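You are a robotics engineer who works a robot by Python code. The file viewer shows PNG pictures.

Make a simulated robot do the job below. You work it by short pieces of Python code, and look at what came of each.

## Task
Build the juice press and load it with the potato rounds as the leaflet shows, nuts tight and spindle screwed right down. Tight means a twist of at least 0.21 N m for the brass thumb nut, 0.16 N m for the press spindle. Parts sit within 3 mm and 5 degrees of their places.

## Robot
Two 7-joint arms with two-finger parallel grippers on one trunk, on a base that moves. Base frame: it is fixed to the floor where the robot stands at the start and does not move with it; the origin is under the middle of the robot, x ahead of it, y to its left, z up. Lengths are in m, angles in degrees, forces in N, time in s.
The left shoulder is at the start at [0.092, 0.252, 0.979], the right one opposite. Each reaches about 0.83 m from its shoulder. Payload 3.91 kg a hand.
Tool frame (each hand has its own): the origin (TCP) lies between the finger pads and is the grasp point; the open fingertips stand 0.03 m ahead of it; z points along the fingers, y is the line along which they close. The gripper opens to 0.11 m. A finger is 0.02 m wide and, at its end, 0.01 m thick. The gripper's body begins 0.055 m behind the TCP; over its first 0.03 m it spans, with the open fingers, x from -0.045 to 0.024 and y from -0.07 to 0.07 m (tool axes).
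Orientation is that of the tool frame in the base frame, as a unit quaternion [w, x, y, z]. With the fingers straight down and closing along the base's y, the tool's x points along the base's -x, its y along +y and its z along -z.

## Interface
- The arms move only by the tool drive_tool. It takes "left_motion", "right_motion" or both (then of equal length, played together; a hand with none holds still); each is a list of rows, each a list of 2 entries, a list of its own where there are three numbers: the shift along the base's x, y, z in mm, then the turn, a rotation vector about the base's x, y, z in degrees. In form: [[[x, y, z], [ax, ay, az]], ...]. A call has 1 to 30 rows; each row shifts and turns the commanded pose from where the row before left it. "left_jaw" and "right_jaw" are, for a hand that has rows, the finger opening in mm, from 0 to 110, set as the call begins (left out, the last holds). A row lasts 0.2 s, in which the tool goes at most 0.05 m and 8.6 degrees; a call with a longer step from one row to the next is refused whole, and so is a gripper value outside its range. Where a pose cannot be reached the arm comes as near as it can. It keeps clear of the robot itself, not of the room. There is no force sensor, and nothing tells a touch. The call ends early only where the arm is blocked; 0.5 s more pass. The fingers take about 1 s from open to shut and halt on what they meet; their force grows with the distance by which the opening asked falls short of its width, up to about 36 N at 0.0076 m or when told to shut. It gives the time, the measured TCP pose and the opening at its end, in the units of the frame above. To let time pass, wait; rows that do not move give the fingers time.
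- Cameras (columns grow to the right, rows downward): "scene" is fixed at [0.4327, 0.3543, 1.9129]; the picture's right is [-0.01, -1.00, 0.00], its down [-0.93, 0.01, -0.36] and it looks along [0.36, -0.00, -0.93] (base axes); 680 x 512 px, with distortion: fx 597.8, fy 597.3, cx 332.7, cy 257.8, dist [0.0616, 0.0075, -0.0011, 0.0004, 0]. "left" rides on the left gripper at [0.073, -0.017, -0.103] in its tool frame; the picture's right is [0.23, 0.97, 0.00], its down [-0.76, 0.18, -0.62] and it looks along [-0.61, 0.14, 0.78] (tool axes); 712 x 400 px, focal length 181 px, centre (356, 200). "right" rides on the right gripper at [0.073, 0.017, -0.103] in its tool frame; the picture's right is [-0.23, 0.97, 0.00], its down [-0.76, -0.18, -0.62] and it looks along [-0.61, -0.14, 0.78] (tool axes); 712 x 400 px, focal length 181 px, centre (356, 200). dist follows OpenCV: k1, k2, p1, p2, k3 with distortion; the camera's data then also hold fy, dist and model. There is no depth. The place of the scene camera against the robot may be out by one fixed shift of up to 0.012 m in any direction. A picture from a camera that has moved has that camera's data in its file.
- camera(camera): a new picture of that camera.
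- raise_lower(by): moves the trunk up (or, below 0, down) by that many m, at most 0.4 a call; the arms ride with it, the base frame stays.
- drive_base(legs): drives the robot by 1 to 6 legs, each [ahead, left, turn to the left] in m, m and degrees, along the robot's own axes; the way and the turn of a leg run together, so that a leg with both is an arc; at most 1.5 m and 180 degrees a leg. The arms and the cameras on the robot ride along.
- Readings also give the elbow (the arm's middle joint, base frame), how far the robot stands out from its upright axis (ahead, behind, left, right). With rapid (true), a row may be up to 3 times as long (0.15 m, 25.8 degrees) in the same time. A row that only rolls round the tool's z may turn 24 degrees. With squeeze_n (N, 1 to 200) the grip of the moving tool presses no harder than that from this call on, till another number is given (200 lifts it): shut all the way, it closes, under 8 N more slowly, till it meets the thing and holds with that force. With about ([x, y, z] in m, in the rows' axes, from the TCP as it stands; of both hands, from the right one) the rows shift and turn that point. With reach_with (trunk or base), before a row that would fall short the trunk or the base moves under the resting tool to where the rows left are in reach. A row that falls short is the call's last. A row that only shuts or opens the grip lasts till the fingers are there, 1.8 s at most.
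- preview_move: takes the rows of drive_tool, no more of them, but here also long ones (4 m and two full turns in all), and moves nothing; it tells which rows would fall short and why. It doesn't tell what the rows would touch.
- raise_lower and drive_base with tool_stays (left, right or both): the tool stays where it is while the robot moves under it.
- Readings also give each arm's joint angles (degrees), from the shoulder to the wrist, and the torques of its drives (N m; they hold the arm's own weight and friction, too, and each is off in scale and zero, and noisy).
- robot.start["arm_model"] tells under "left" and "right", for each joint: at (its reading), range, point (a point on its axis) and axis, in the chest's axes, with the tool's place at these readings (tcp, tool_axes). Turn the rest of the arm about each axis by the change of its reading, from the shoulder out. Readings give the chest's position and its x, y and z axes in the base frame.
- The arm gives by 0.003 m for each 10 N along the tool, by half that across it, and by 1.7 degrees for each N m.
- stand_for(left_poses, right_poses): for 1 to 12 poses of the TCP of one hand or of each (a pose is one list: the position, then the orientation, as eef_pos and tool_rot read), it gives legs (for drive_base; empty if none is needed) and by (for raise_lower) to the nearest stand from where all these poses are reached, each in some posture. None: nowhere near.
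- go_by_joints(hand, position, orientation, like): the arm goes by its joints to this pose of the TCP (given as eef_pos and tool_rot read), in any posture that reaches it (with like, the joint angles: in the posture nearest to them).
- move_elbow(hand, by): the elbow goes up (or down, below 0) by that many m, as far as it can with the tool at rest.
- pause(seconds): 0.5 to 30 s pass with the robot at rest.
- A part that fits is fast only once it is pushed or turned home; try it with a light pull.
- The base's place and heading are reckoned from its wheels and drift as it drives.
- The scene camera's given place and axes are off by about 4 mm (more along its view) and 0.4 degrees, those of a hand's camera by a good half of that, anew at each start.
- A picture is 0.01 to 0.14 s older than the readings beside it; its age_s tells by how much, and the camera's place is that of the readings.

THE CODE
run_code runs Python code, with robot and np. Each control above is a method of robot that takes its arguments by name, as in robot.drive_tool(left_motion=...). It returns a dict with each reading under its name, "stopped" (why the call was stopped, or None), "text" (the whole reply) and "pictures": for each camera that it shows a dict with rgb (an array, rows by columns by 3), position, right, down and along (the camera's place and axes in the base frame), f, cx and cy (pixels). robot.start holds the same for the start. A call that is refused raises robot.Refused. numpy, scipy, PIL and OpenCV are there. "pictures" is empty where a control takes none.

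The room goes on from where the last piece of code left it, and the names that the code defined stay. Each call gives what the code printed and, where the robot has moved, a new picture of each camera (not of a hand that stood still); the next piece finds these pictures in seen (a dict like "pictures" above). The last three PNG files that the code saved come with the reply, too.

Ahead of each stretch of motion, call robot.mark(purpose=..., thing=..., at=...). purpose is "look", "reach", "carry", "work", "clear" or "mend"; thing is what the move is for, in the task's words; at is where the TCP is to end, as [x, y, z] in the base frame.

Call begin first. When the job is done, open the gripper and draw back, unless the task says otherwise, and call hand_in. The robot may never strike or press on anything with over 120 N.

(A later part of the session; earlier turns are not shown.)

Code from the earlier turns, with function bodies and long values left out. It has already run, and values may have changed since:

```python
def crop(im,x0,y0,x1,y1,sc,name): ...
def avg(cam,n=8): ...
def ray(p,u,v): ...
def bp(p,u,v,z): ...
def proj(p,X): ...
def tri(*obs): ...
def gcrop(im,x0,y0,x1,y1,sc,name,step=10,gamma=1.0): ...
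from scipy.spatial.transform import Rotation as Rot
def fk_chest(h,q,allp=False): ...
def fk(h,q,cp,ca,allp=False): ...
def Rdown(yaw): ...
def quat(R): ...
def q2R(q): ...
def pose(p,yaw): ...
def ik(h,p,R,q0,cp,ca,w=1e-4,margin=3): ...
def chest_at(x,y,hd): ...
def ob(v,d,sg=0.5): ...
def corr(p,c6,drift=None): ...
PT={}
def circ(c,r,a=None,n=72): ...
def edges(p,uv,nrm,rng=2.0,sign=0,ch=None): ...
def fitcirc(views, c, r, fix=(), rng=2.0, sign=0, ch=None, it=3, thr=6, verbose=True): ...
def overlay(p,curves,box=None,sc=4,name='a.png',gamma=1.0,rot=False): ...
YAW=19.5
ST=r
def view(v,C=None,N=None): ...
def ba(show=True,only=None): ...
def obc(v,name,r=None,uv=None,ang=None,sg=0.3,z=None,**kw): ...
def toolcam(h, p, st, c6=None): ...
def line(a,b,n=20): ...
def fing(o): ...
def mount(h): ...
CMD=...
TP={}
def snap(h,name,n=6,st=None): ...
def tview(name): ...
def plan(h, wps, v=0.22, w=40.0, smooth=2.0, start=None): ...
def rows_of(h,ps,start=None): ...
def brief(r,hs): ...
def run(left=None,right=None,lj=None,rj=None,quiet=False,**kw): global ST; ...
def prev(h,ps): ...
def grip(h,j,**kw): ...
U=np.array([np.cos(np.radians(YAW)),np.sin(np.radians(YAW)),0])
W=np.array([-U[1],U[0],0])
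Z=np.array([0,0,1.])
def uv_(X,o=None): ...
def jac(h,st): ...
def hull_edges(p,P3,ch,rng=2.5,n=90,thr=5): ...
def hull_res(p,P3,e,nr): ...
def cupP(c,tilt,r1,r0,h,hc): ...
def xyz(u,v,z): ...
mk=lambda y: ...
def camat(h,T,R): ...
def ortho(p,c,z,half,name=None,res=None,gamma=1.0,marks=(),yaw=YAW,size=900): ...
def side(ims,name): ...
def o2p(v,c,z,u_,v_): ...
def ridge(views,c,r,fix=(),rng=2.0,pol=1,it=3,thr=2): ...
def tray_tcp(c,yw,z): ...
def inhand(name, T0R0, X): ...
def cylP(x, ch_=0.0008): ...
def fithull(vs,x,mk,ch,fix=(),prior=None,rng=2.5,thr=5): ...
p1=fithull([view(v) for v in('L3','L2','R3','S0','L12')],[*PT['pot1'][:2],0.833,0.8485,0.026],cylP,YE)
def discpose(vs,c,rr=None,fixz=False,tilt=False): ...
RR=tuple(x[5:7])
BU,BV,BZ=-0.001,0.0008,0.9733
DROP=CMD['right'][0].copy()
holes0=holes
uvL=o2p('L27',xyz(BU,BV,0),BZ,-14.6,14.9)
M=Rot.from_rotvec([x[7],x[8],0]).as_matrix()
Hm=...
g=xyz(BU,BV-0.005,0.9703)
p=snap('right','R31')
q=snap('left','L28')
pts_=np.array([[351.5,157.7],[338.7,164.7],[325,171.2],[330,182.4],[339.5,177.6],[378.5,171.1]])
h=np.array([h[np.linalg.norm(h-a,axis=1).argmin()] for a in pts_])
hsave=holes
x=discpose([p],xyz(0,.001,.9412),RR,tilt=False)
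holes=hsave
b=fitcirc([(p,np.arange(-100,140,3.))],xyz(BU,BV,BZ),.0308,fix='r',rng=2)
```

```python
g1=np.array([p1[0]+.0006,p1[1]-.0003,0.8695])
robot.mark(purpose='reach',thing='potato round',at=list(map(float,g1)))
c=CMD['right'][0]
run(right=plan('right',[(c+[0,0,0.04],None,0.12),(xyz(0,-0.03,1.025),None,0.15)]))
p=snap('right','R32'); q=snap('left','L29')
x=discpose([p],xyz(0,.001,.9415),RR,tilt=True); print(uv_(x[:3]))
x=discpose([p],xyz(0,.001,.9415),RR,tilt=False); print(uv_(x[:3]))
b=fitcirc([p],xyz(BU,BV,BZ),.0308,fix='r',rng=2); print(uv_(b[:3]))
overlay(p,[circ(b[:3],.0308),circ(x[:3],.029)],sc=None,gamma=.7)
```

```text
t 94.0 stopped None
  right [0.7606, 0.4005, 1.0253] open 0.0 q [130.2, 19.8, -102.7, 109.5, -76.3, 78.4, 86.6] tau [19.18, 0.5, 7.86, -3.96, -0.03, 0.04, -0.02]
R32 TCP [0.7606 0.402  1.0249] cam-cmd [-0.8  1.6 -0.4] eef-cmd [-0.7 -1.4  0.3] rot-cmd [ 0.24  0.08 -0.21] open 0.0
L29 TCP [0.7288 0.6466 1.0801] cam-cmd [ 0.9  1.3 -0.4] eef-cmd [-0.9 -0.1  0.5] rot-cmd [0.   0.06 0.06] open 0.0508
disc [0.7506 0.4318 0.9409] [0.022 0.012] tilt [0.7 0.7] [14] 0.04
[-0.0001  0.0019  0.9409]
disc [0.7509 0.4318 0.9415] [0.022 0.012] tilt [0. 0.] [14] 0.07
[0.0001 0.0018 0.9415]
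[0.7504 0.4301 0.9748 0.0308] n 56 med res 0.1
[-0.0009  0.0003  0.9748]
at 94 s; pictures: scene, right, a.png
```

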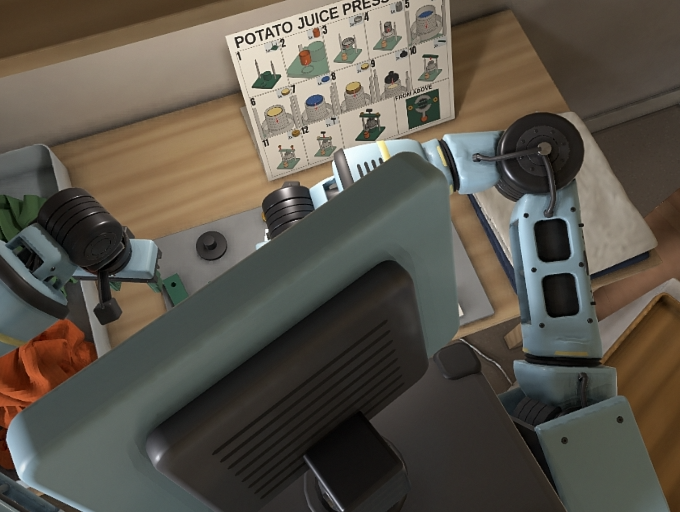

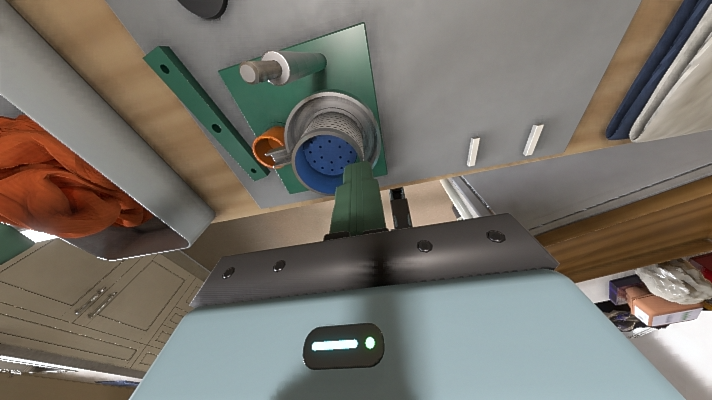

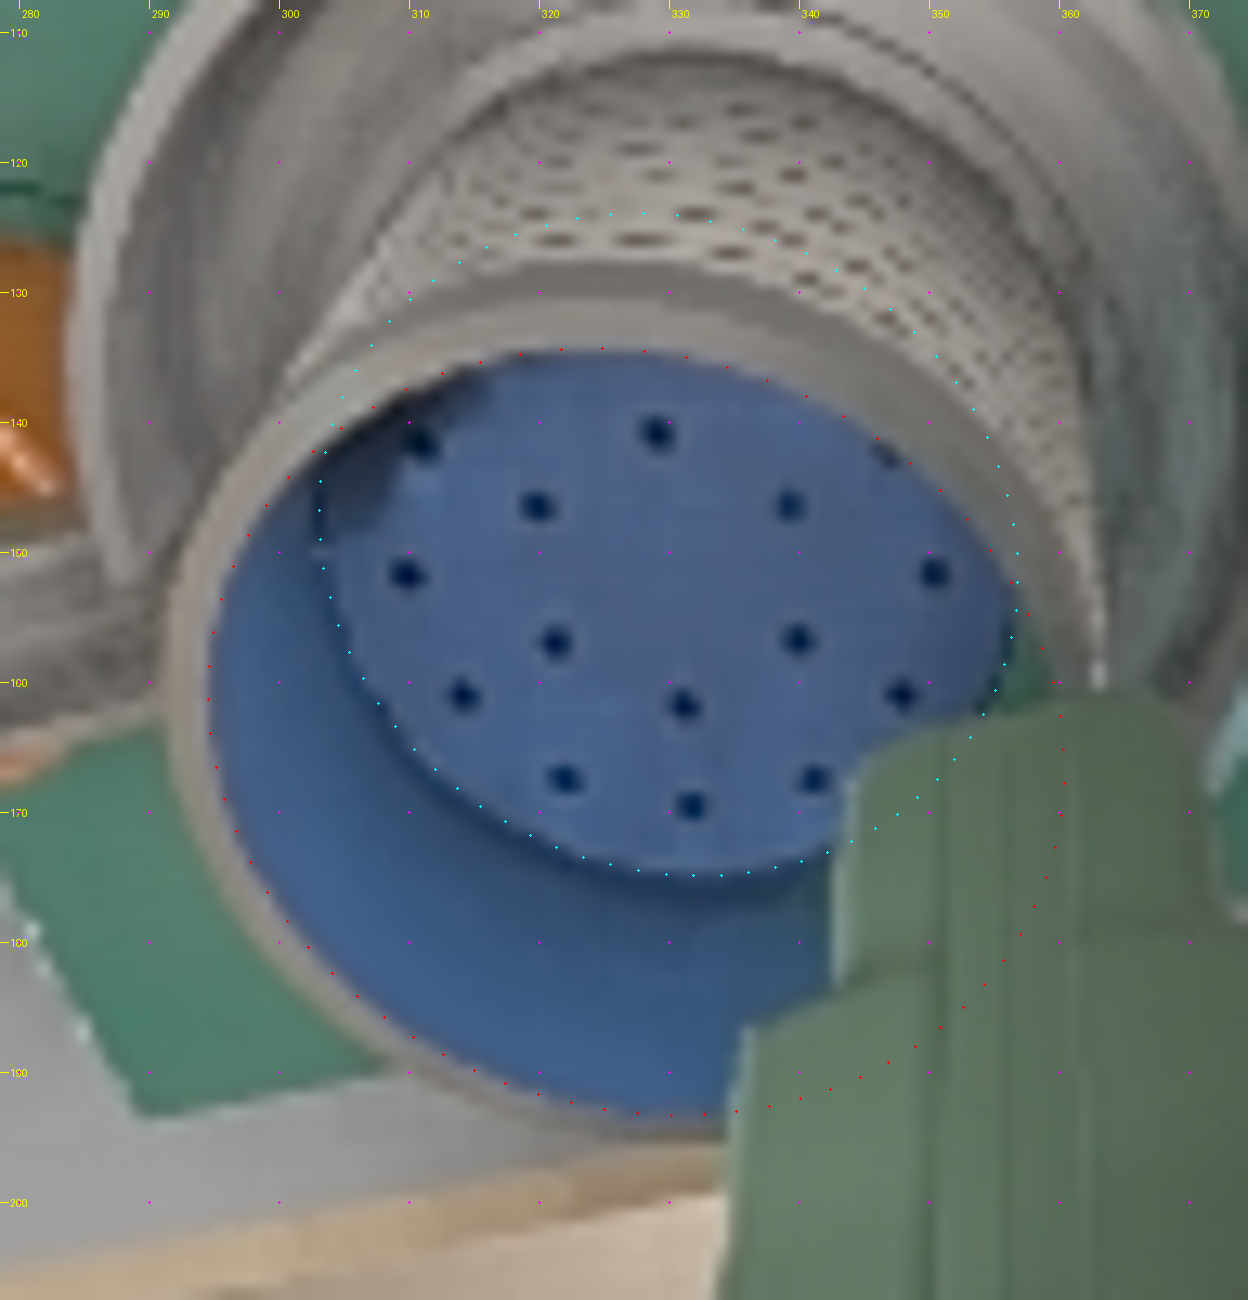

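```python
ps=plan('right',[(xyz(0.01,-0.105,1.025),None),((g1[0]-.03,g1[1]-.012,0.97),None),((g1[0],g1[1],0.91),None,.18),((g1[0],g1[1],0.88),None,0.08)])
run(right=ps,rj=72)
p=snap('right','R33')
x=fitcirc([p],PT['pot1'],.0253,fix='r',sign=-1); T,R=TP['R33']; d=x[:3]-T; print(d)
c=CMD['right'][0]
run(right=plan('right',[(c+[d[0],d[1],d[2]+0.020],None,0.05)]),quiet=True)
grip('right',0,squeeze_n=12)
p=snap('right','R34'); T,R=TP['R34']
x=fitcirc([p],PT['pot1'],.0253,fix='r',sign=-1); dT=R.T@(x[:3]-T); print(dT)
```

```text
t 96.7 stopped None
  right [0.9686, 0.3804, 0.8795] open 0.0721 q [111.6, 17.3, -108.1, 65.9, -83.3, 72.5, 47.7] tau [24.25, 0.48, 6.88, -2.83, -0.19, -0.16, 0.05]
R33 TCP [0.9685 0.3803 0.8788] cam-cmd [-0.5 -1.  -2. ] eef-cmd [-0.4 -0.8 -0.5] rot-cmd [ 0.14  0.02 -0.08] open 0.0721
[0.9679 0.3809 0.848  0.0253] n 72 med res 0.1
[-0.0006  0.0006 -0.0308]
t 99.8 stopped None
  right [0.9677, 0.3827, 0.8684] open 0.0526 q [110.5, 16.5, -109.4, 64.8, -83.0, 70.9, 47.5] tau [24.02, 0.3, 6.73, -3.19, -0.1, -0.02, 0.01]
R34 TCP [0.9684 0.3826 0.8684] cam-cmd [ 0.7  0.7 -0.7] eef-cmd [-0.7  0.9 -0.8] rot-cmd [ 0.21 -0.07 -0.16] open 0.0526
[0.9687 0.3826 0.8486 0.0253] n 72 med res 0.1
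[0.0002 0.0001 0.0199]
at 100 s; pictures: scene, right
```

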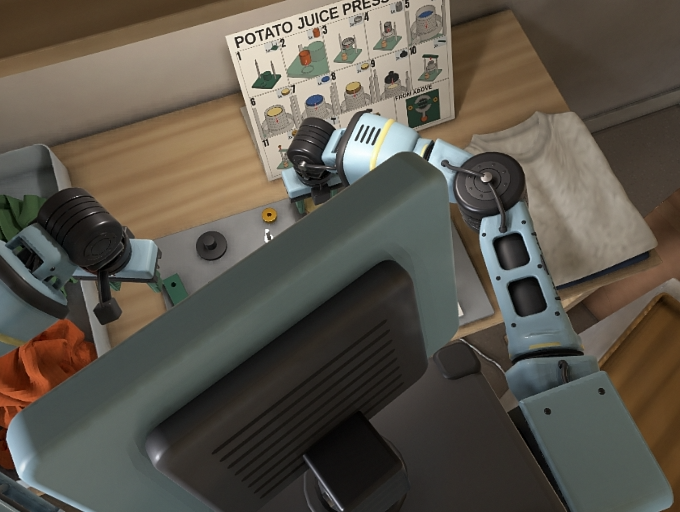

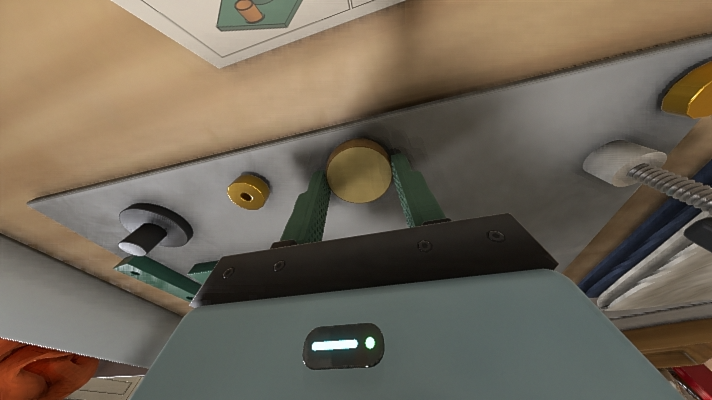

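```python
robot.mark(purpose='carry',thing='potato round',at=list(map(float,xyz(BU,BV,1.004))))
c=CMD['right'][0]
ps=plan('right',[(c+[0,0,0.035],None,0.12),(xyz(0.13,-0.12,0.98),None),(xyz(0.005,-0.10,1.03),None),(xyz(BU+.0007,BV-.008,1.028),None,.18),(DROP+[0,0,0.011],None,0.06)])
run(right=ps)
p=snap('right','R35'); q=snap('left','L30')
T,R=TP['R35']; x=fitcirc([p],T+R@dT,.0253,fix='r',sign=-1); print(uv_(x[:3]),'tool',R.T@(x[:3]-T))
b=fitcirc([(p,np.arange(-30,70,3.))],xyz(BU,BV,BZ),.0308,fix='zr',sign=1,rng=2); print(uv_(b[:3]))
mk_=[circ(xyz(BU,BV,BZ),.0308),circ(xyz(BU,BV,BZ),.0338),circ(x[:3],.0253)]
side([ortho(v,xyz(BU,BV,0),BZ,0.05,size=900,gamma=.8,marks=mk_) for v in (p,q)],'a.png')
```

```text
t 102.9 stopped None
  right [0.7496, 0.4286, 1.0147] open 0.0526 q [129.3, 14.9, -102.4, 106.4, -76.8, 78.0, 88.4] tau [19.07, 1.92, 7.85, -3.47, -0.16, -0.13, -0.04]
R35 TCP [0.7501 0.4292 1.014 ] cam-cmd [-0.6  0.2 -2. ] eef-cmd [-1.6 -1.1 -0.6] rot-cmd [ 0.15 -0.03 -0.19] open 0.0526
L30 TCP [0.7288 0.6466 1.0803] cam-cmd [ 0.9  1.3 -0.2] eef-cmd [-0.9 -0.1  0.7] rot-cmd [0.01 0.05 0.05] open 0.0508
[0.7505 0.4294 0.9947 0.0253] n 70 med res 0.11
[-0.001  -0.0003  0.9947] tool [0.0005 0.     0.0193]
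[0.7499 0.4305 0.9733 0.0308] n 34 med res 0.11
[-0.0012  0.0008  0.9733]
at 103 s; pictures: scene, right, a.png
```

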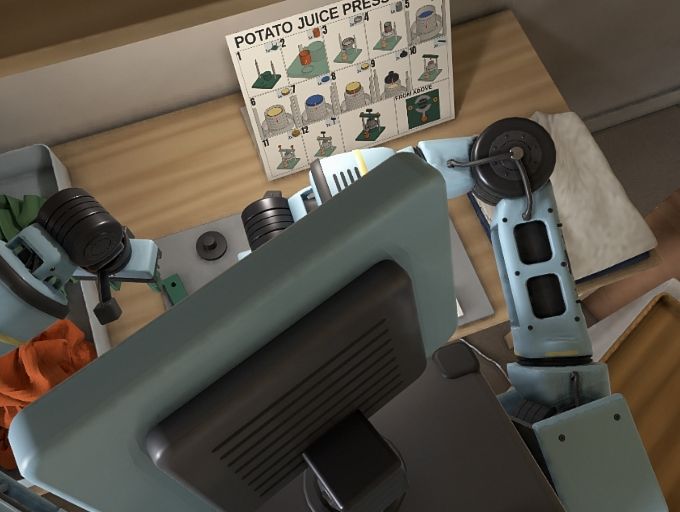

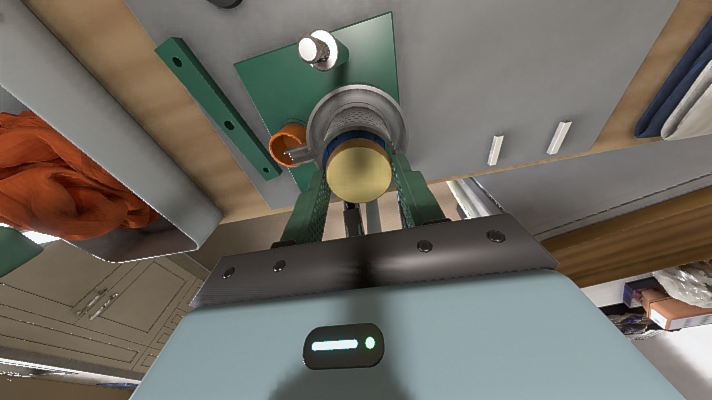

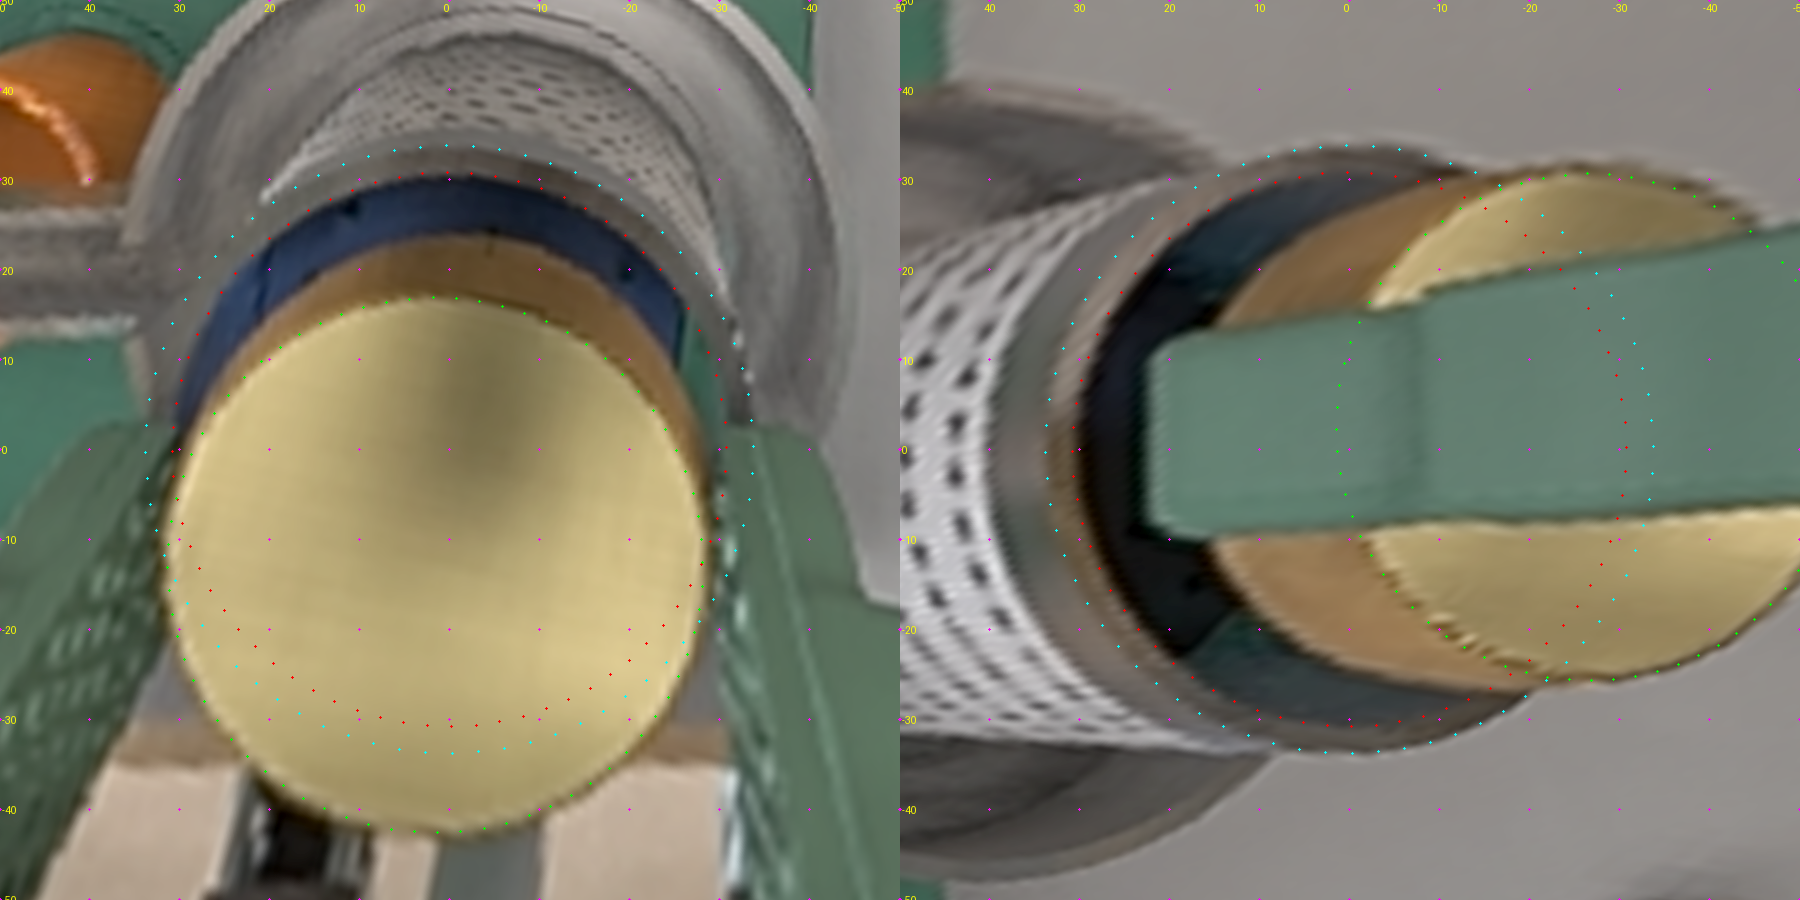

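```python
run(right=plan('right',[(DROP+0.0003*U+0.0007*W,None,0.04)]),quiet=True)
robot.mark(purpose='clear',thing='potato round',at=list(map(float,DROP)))
grip('right',66)
p=snap('right','R36'); q=snap('left','L31')
x=fitcirc([(p,np.arange(70,330,4.))],xyz(BU,BV,.957),.0253,fix='r',sign=-1,rng=4); print(uv_(x[:3]))
b=fitcirc([p],xyz(BU,BV,BZ),.0308,fix='r',rng=2); print(uv_(b[:3]))
overlay(p,[circ(b[:3],.0308),circ(x[:3],x[3])],sc=None,gamma=.7)
overlay(q,[circ(b[:3],.0308),circ(x[:3],x[3])],sc=None,gamma=.7,name='b.png')
```

```text
t 104.5 stopped None
  right [0.7517, 0.4298, 1.0031] open 0.0664 q [128.3, 14.6, -103.2, 106.4, -78.1, 77.1, 88.8] tau [19.0, 1.88, 7.76, -3.78, -0.11, -0.01, -0.03]
R36 TCP [0.7514 0.4302 1.0028] cam-cmd [-0.2  0.1 -1.8] eef-cmd [ 0.5 -0.6 -1.2] rot-cmd [ 0.19 -0.03 -0.16] open 0.0664
L31 TCP [0.7288 0.6466 1.0803] cam-cmd [ 0.9  1.3 -0.2] eef-cmd [-0.9  0.   0.7] rot-cmd [0.01 0.05 0.06] open 0.0508
[0.7542 0.4272 0.9553 0.0253] n 62 med res 0.09
[ 0.0016 -0.0037  0.9553]
[0.752  0.4301 0.9738 0.0308] n 69 med res 0.11
[ 0.0005 -0.0002  0.9738]
at 105 s; pictures: scene, right, a.png, b.png
```

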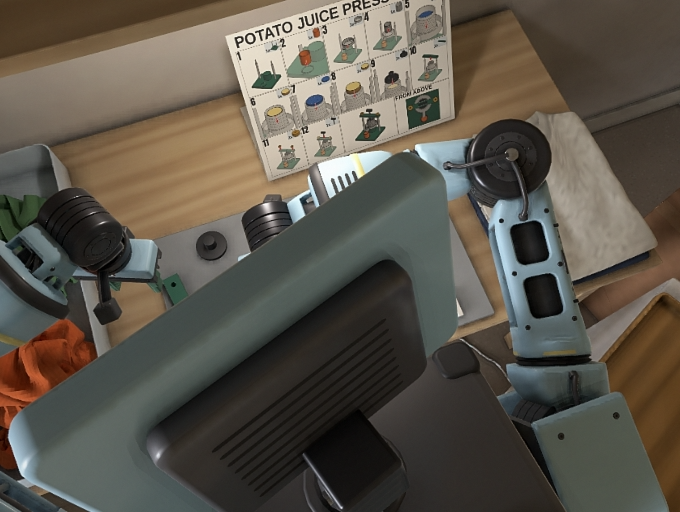

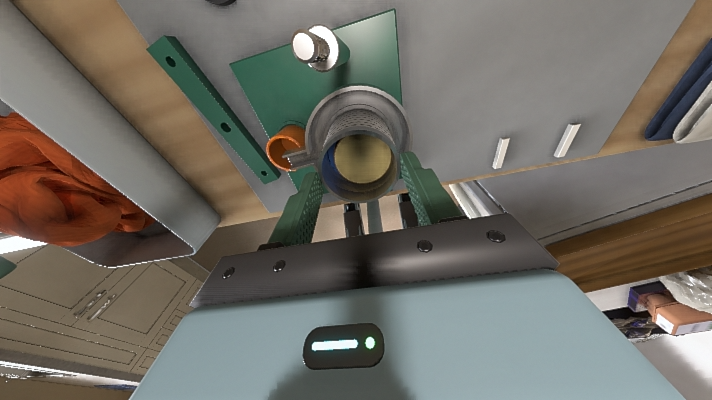

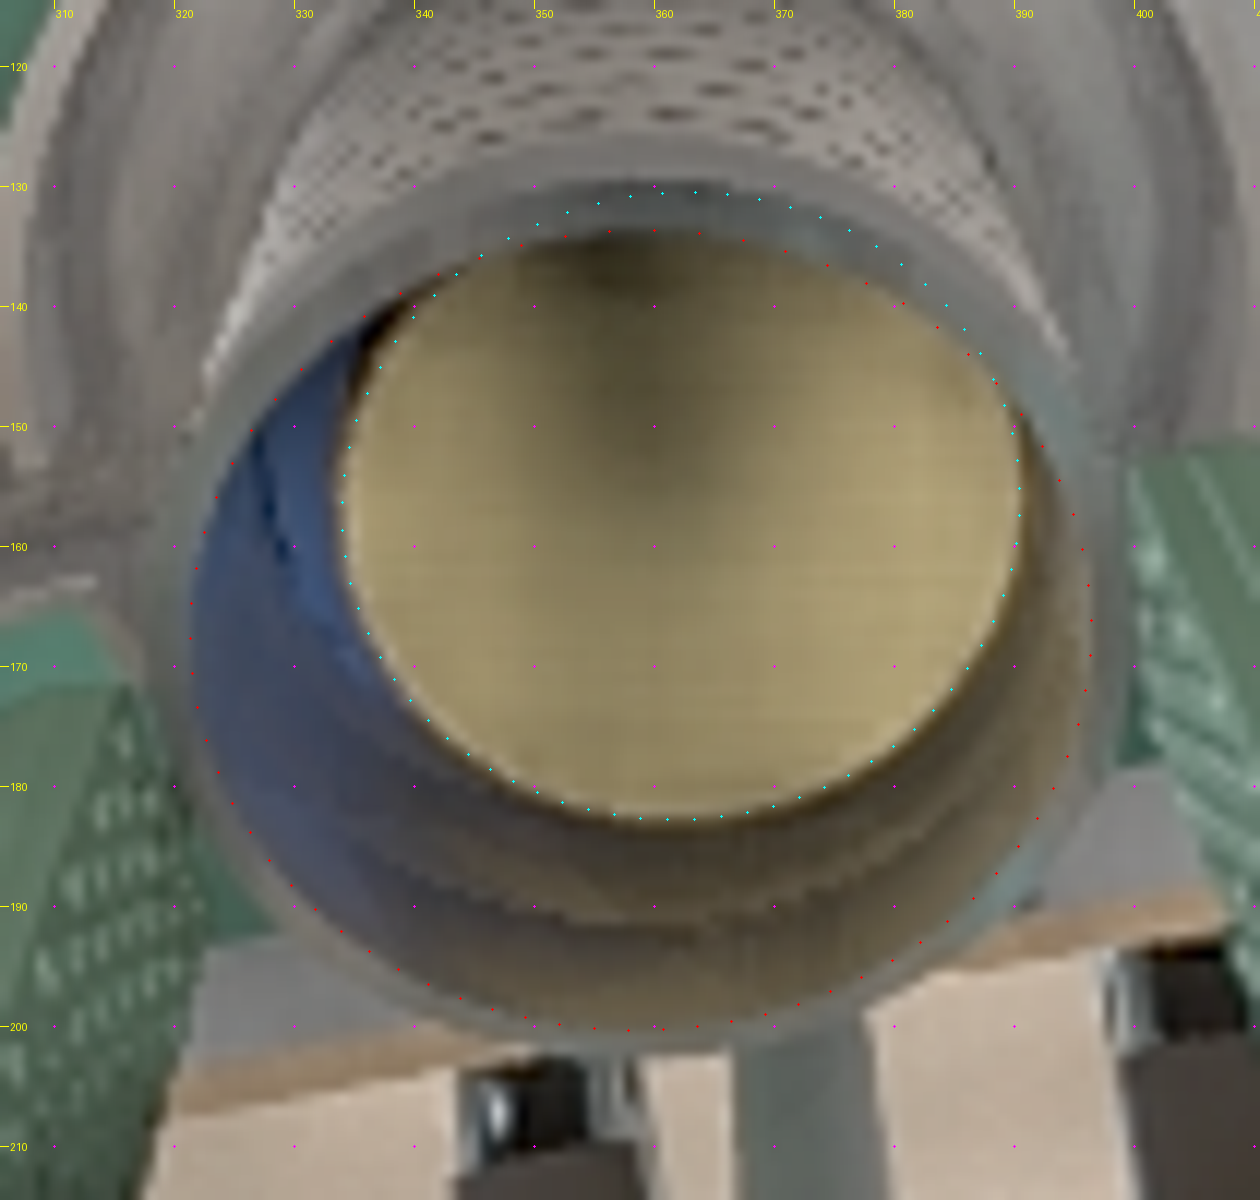

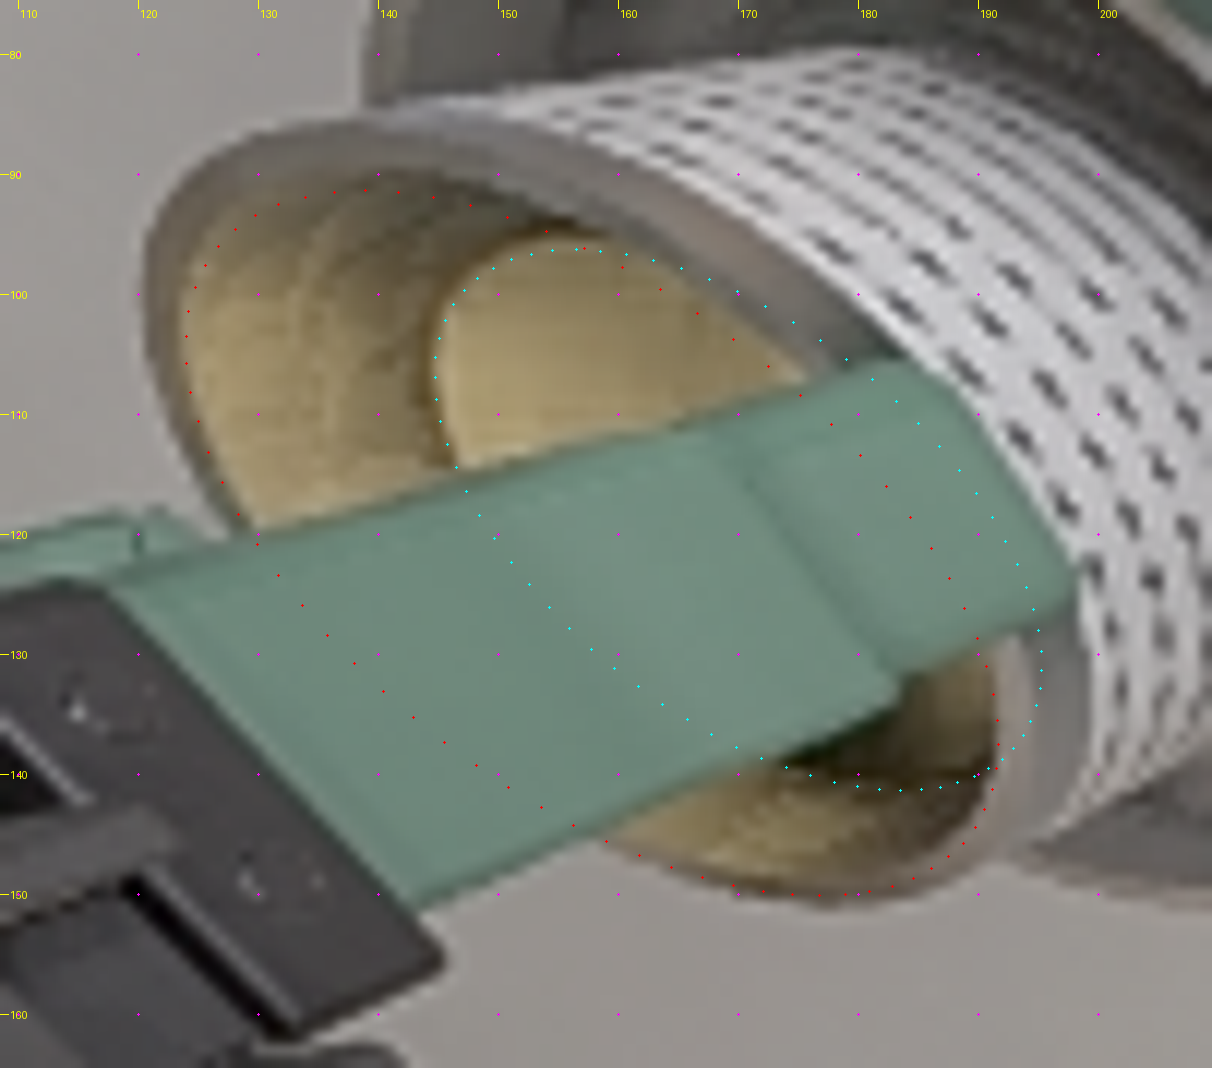

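```python
g=xyz(0.0007,-0.0032,0.9855)
robot.mark(purpose='mend',thing='potato round',at=list(map(float,xyz(0,0.0004,0.9855))))
grip('right',0,squeeze_n=30,quiet=True); print(ST['right_joint torques'])
run(right=plan('right',[(g+[0,0,0.006],None,0.04),(g,None,0.015)]))
p=snap('right','R37'); q=snap('left','L32')
def potrel(p):
    b=fitcirc([(p,np.arange(-110,140,3.))],xyz(BU,BV,BZ),.0308,fix='zr',rng=2,verbose=False)
    x=fitcirc([(p,np.r_[np.arange(70,160,4.),np.arange(240,330,4.)])],xyz(0,-0.0015,.9565),.0253,fix='zr',sign=-1,rng=4,verbose=False)
    print('basket',uv_(b[:3]),'potato',uv_(x[:3]),'rel',uv_(x[:3])-uv_(b[:3]))
    overlay(p,[circ(b[:3],.0308),circ(x[:3],x[3])],sc=None,gamma=.7)
potrel(view('R36')); potrel(p)
```

```text
[19.34, 1.31, 7.84, -3.6, -0.11, -0.04, 0.01]
t 108.1 stopped None
  right [0.7512, 0.4268, 0.984] open 0.0 q [126.8, 14.6, -105.5, 106.7, -79.9, 74.8, 88.9] tau [20.12, 1.09, 8.09, -3.35, -0.11, 0.03, 0.02]
R37 TCP [0.7511 0.4272 0.9836] cam-cmd [-2.   0.2 -2.3] eef-cmd [-1.9 -0.6 -1.5] rot-cmd [ 0.18  0.05 -0.19] open 0.0
L32 TCP [0.7288 0.6467 1.08  ] cam-cmd [ 0.9  1.4 -0.5] eef-cmd [-0.9  0.   0.4] rot-cmd [0.01 0.06 0.06] open 0.0508
basket [ 0.0004 -0.0001  0.9733] potato [ 0.0025 -0.0038  0.9565] rel [ 0.0021 -0.0037 -0.0168]
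basket [-0.0014  0.0009  0.9733] potato [ 0.001  -0.0029  0.9565] rel [ 0.0024 -0.0038 -0.0168]
at 108 s; pictures: scene, right, a.png
```

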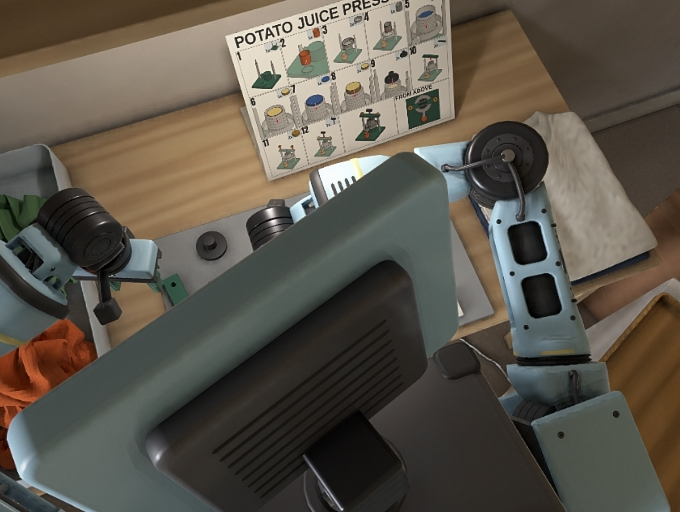

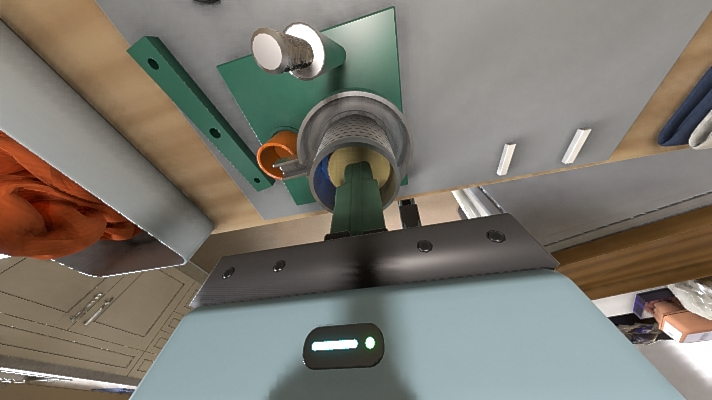

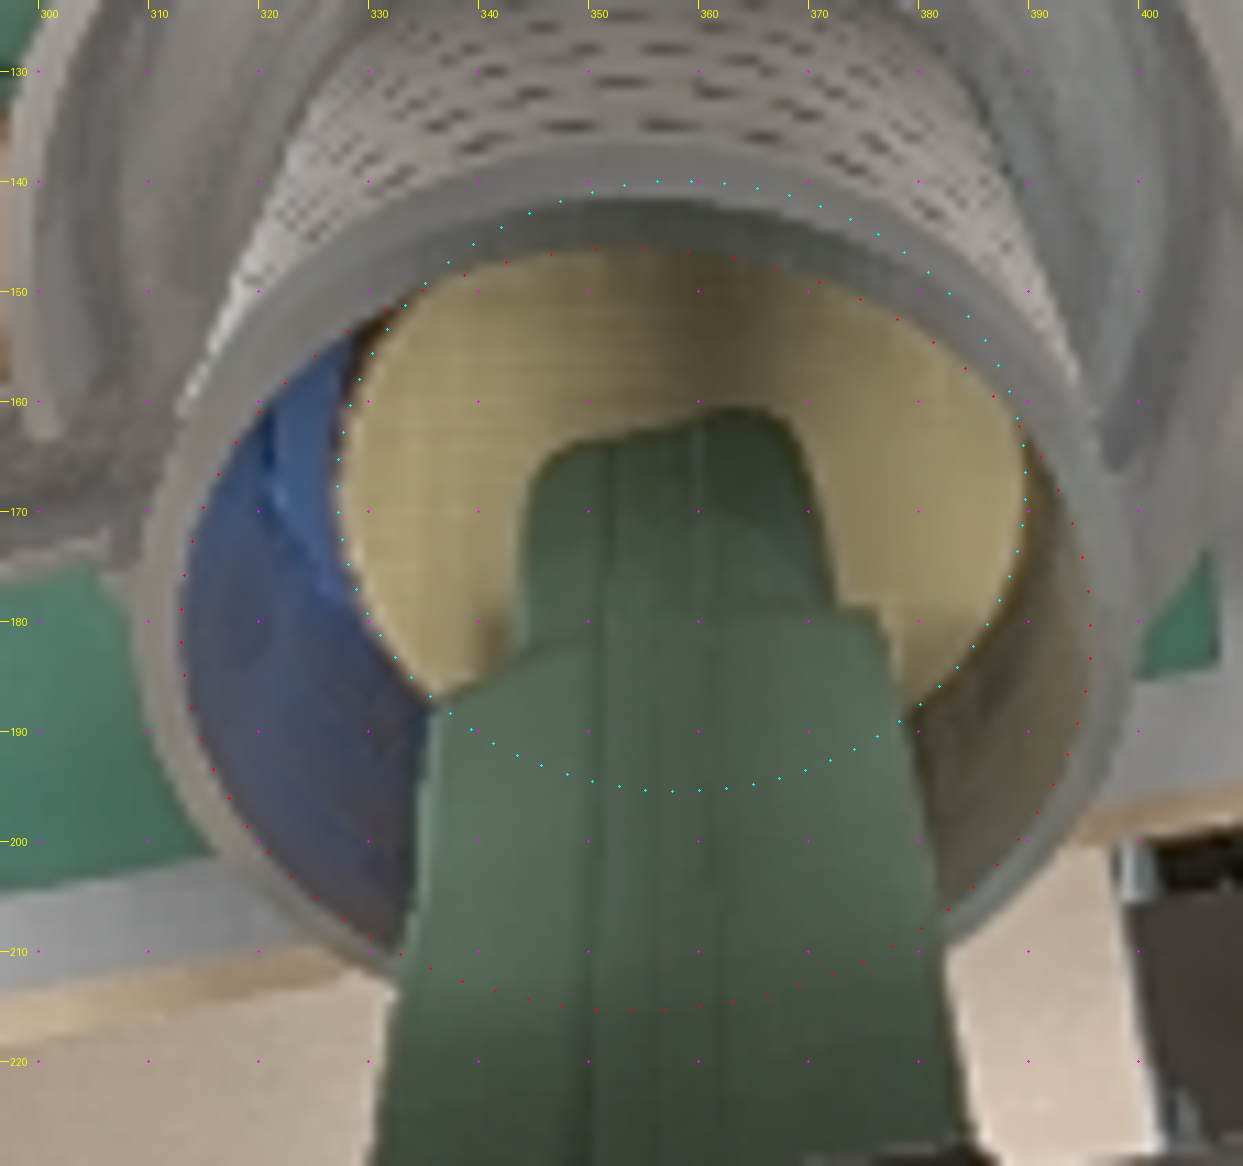

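```python
c=CMD['right'][0];R=CMD['right'][1]
run(right=[(c-0.001*Z,R),(c-0.002*Z,R)])
p=snap('right','R38'); potrel(p)
```

```text
t 108.6 stopped None
  right [0.7513, 0.4269, 0.9836] open 0.0 q [126.8, 14.6, -105.5, 106.7, -80.0, 74.8, 89.0] tau [18.19, 0.92, 7.02, -3.34, -0.29, -0.18, 0.05]
R38 TCP [0.7513 0.4273 0.9832] cam-cmd [-1.8  0.3 -0.8] eef-cmd [-1.8 -0.5  0.1] rot-cmd [ 0.21 -0.02 -0.18] open 0.0
basket [-0.0014  0.001   0.9733] potato [ 0.001  -0.0029  0.9565] rel [ 0.0023 -0.0039 -0.0168]
at 109 s; pictures: scene, a.png
```

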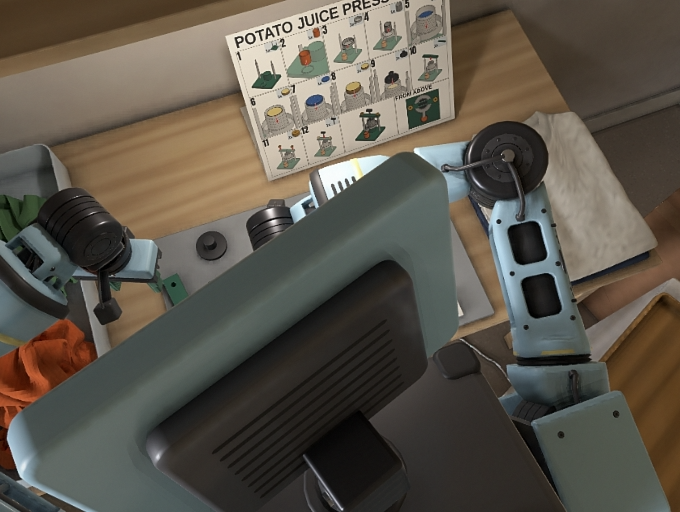

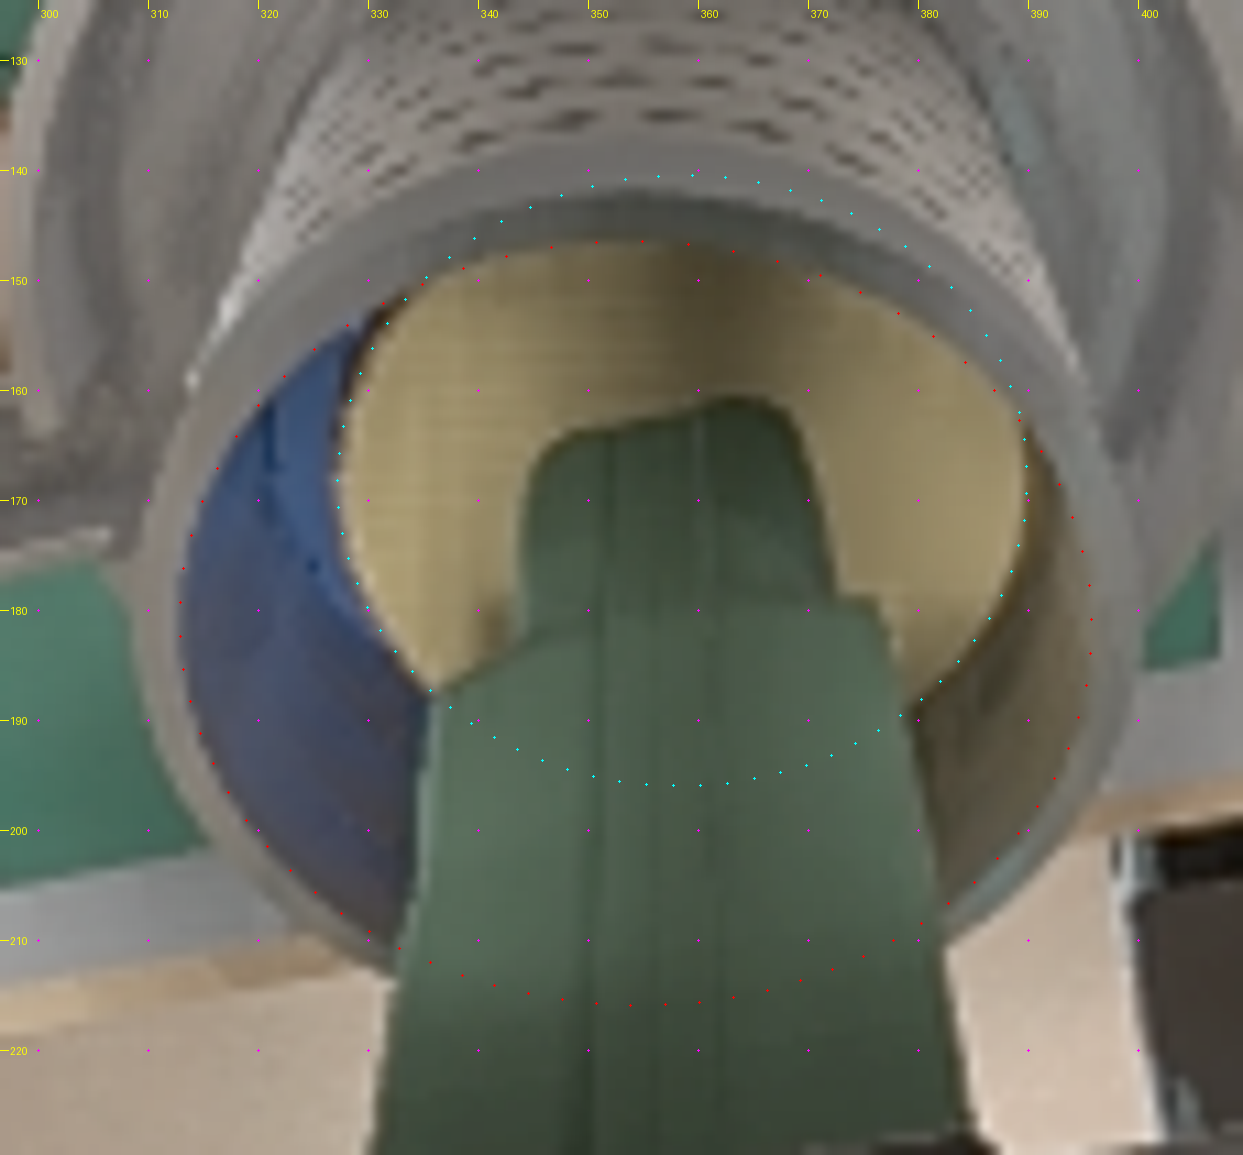

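```python
c=CMD['right'][0]
run(right=plan('right',[(c-0.0013*U+0.0038*W,None,0.008)]))
p=snap('right','R39'); potrel(p)
```

```text
t 109.9 stopped None
  right [0.7504, 0.4299, 0.9829] open 0.0 q [126.7, 14.0, -105.4, 106.3, -80.0, 74.9, 89.2] tau [18.02, 0.54, 7.31, -3.45, -0.05, -0.25, 0.03]
R39 TCP [0.7505 0.4296 0.9827] cam-cmd [ 0.1 -1.2 -1. ] eef-cmd [-0.2 -0.6 -0.6] rot-cmd [ 0.13 -0.11 -0.21] open 0.0
basket [-0.0006 -0.0004  0.9733] potato [ 0.0014 -0.0005  0.9565] rel [ 0.0019 -0.0001 -0.0168]
at 110 s; pictures: scene, right, a.png
```

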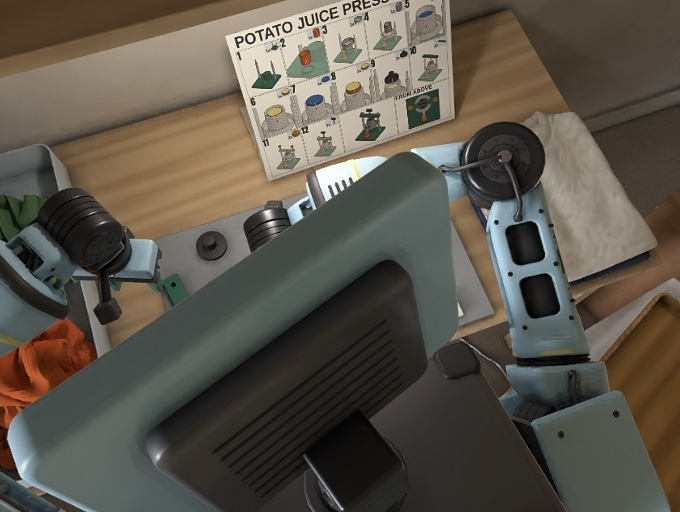

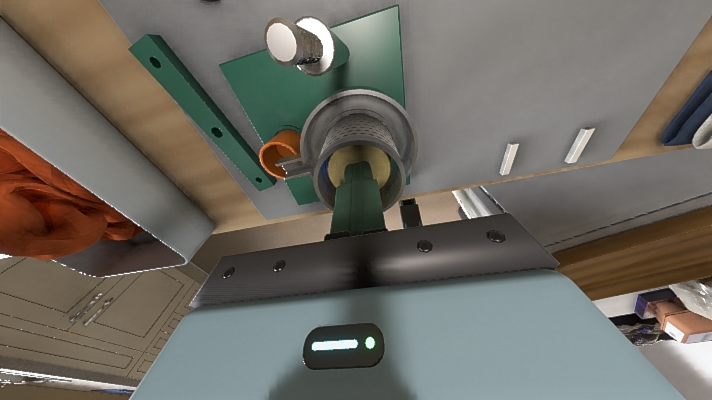

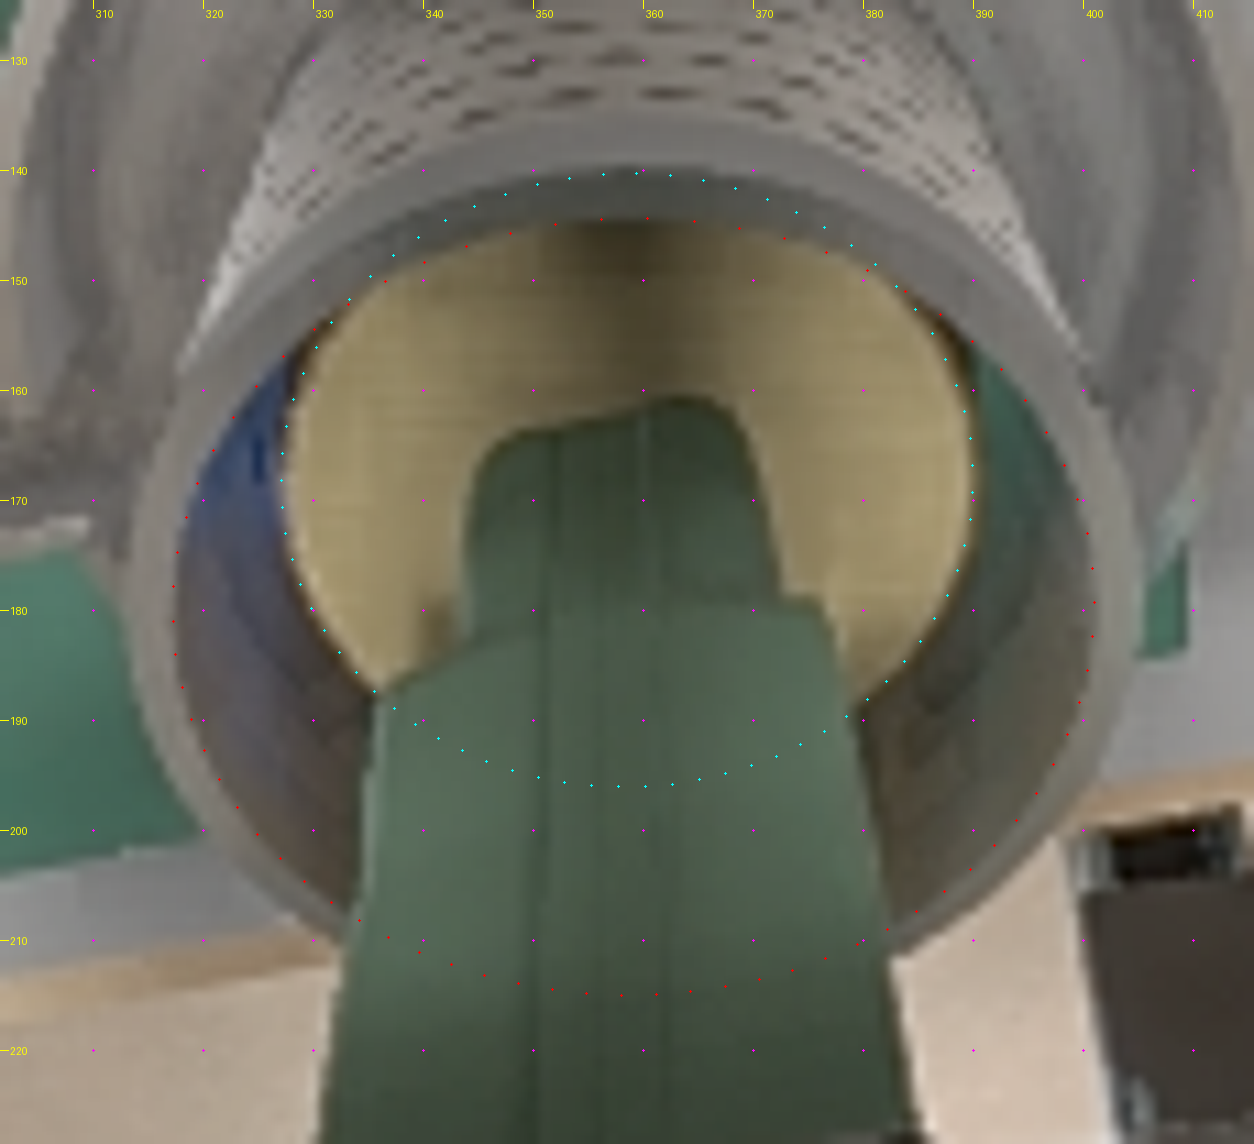

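```python
for v in ('R34',): obc(v,'knob top',thr=3); obc(v,'nut1',r=.004,sign=1)
ba(only=['knob top','nut1','ped top'])
k=PT['knob top']
robot.mark(purpose='reach',thing='pressure plate',at=[float(k[0]),float(k[1]),0.881])
c=CMD['right'][0]
pr=plan('right',[(c+[0,0,0.045],None,0.12),(xyz(0.01,-0.10,1.06),-165),(xyz(0.05,-0.22,1.09),-180)])
pl=plan('left',[((k[0]-0.01,k[1]+0.008,0.96),YAW),((k[0],k[1],0.915),YAW,0.12)])
run(left=pl,right=pr,lj=40)
p=snap('left','L33'); q=snap('right','R40')
x=fitcirc([p],k,.0108,fix='z',thr=3); y=fitcirc([p],[k[0],k[1],0.840],.0285,fix='r',thr=3,sign=-1,rng=3); print(x[:3]-TP['L33'][0])
overlay(p,[circ(x[:3],x[3]),circ(y[:3],y[3])],sc=None,gamma=.7)
x=fitcirc([q],xyz(0,0.0008,.9555),.0253,fix='zr',sign=-1,rng=3); b=fitcirc([q],xyz(BU,BV,BZ),.0308,fix='zr',rng=2); print(uv_(x[:3]),uv_(b[:3]))
overlay(q,[circ(x[:3],x[3]),circ(b[:3],b[3])],sc=None,gamma=.7,name='b.png')
```

```text
R34 knob top [0.8791 0.5875 0.8677 0.0103] n 72 med res 0.12
R34 nut1 [0.9412 0.4753 0.8509 0.0042] n 72 med res 0.2
knob top [0.8793 0.5851 0.8678] [0.4 0.4 1.3]
nut1 [0.9405 0.4742 0.8507] [0.4 0.4 1.4]
ped top [0.7514 0.4301 0.9033] [0.4 0.4 1.4]
scene [-0.3  3.4  1.5 -0.7 -2.1 -7. ]
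left [-2.1  1.8 -1.1 -0.2  0.2  0.2]
right [-2.6 -2.1  0.9 -1.7 -0.5 -0. ]
drift [ 6.5 -0.6  5.2]
R9 [ 0.5 -0.3  0.3 -0.1 -0.2 -0.7]
R11 [ 0.5 -0.2 -0.4 -0.3 -0.4 -0.1]
R14 [ 0.9  0.7 -0.3  0.   0.3  0.5]
R34 [-0.2  1.3 -0.   0.5  0.4  0.7]
rms 0.41226220664709784
t 112.3 stopped None
  left [0.8782, 0.5857, 0.9142] open 0.0399 q [110.5, 17.0, -100.3, 70.5, 91.7, -79.3, 53.7] tau [24.13, 0.04, 9.07, -0.76, 0.01, 0.05, 0.05]
  right [0.8707, 0.2383, 1.089] open 0.0 q [136.3, 47.5, -102.9, 108.9, -73.1, 89.8, 79.0] tau [17.82, -2.13, 7.58, -3.69, -0.2, 0.06, 0.04]
L33 TCP [0.8791 0.586  0.9147] cam-cmd [0.7 1.3 0.2] eef-cmd [-1.1  0.6 -0.8] rot-cmd [ 0.29 -0.1   0.03] open 0.0399
R40 TCP [0.8708 0.2384 1.0886] cam-cmd [-0.9 -1.  -1.8] eef-cmd [-1.2 -1.2 -1. ] rot-cmd [-0.05  0.16 -0.11] open 0.0
[0.8792 0.5854 0.8678 0.0105] n 59 med res 0.21
[0.8803 0.5853 0.84   0.0285] n 56 med res 0.11
[ 0.     -0.0006 -0.047 ]
[0.7517 0.4298 0.9555 0.0253] n 54 med res 0.11
[0.751  0.4293 0.9733 0.0308] n 56 med res 0.18
[ 0.0002 -0.0003  0.9555] [-0.0006 -0.0006  0.9733]
at 112 s; pictures: scene, right, left, a.png, b.png
```

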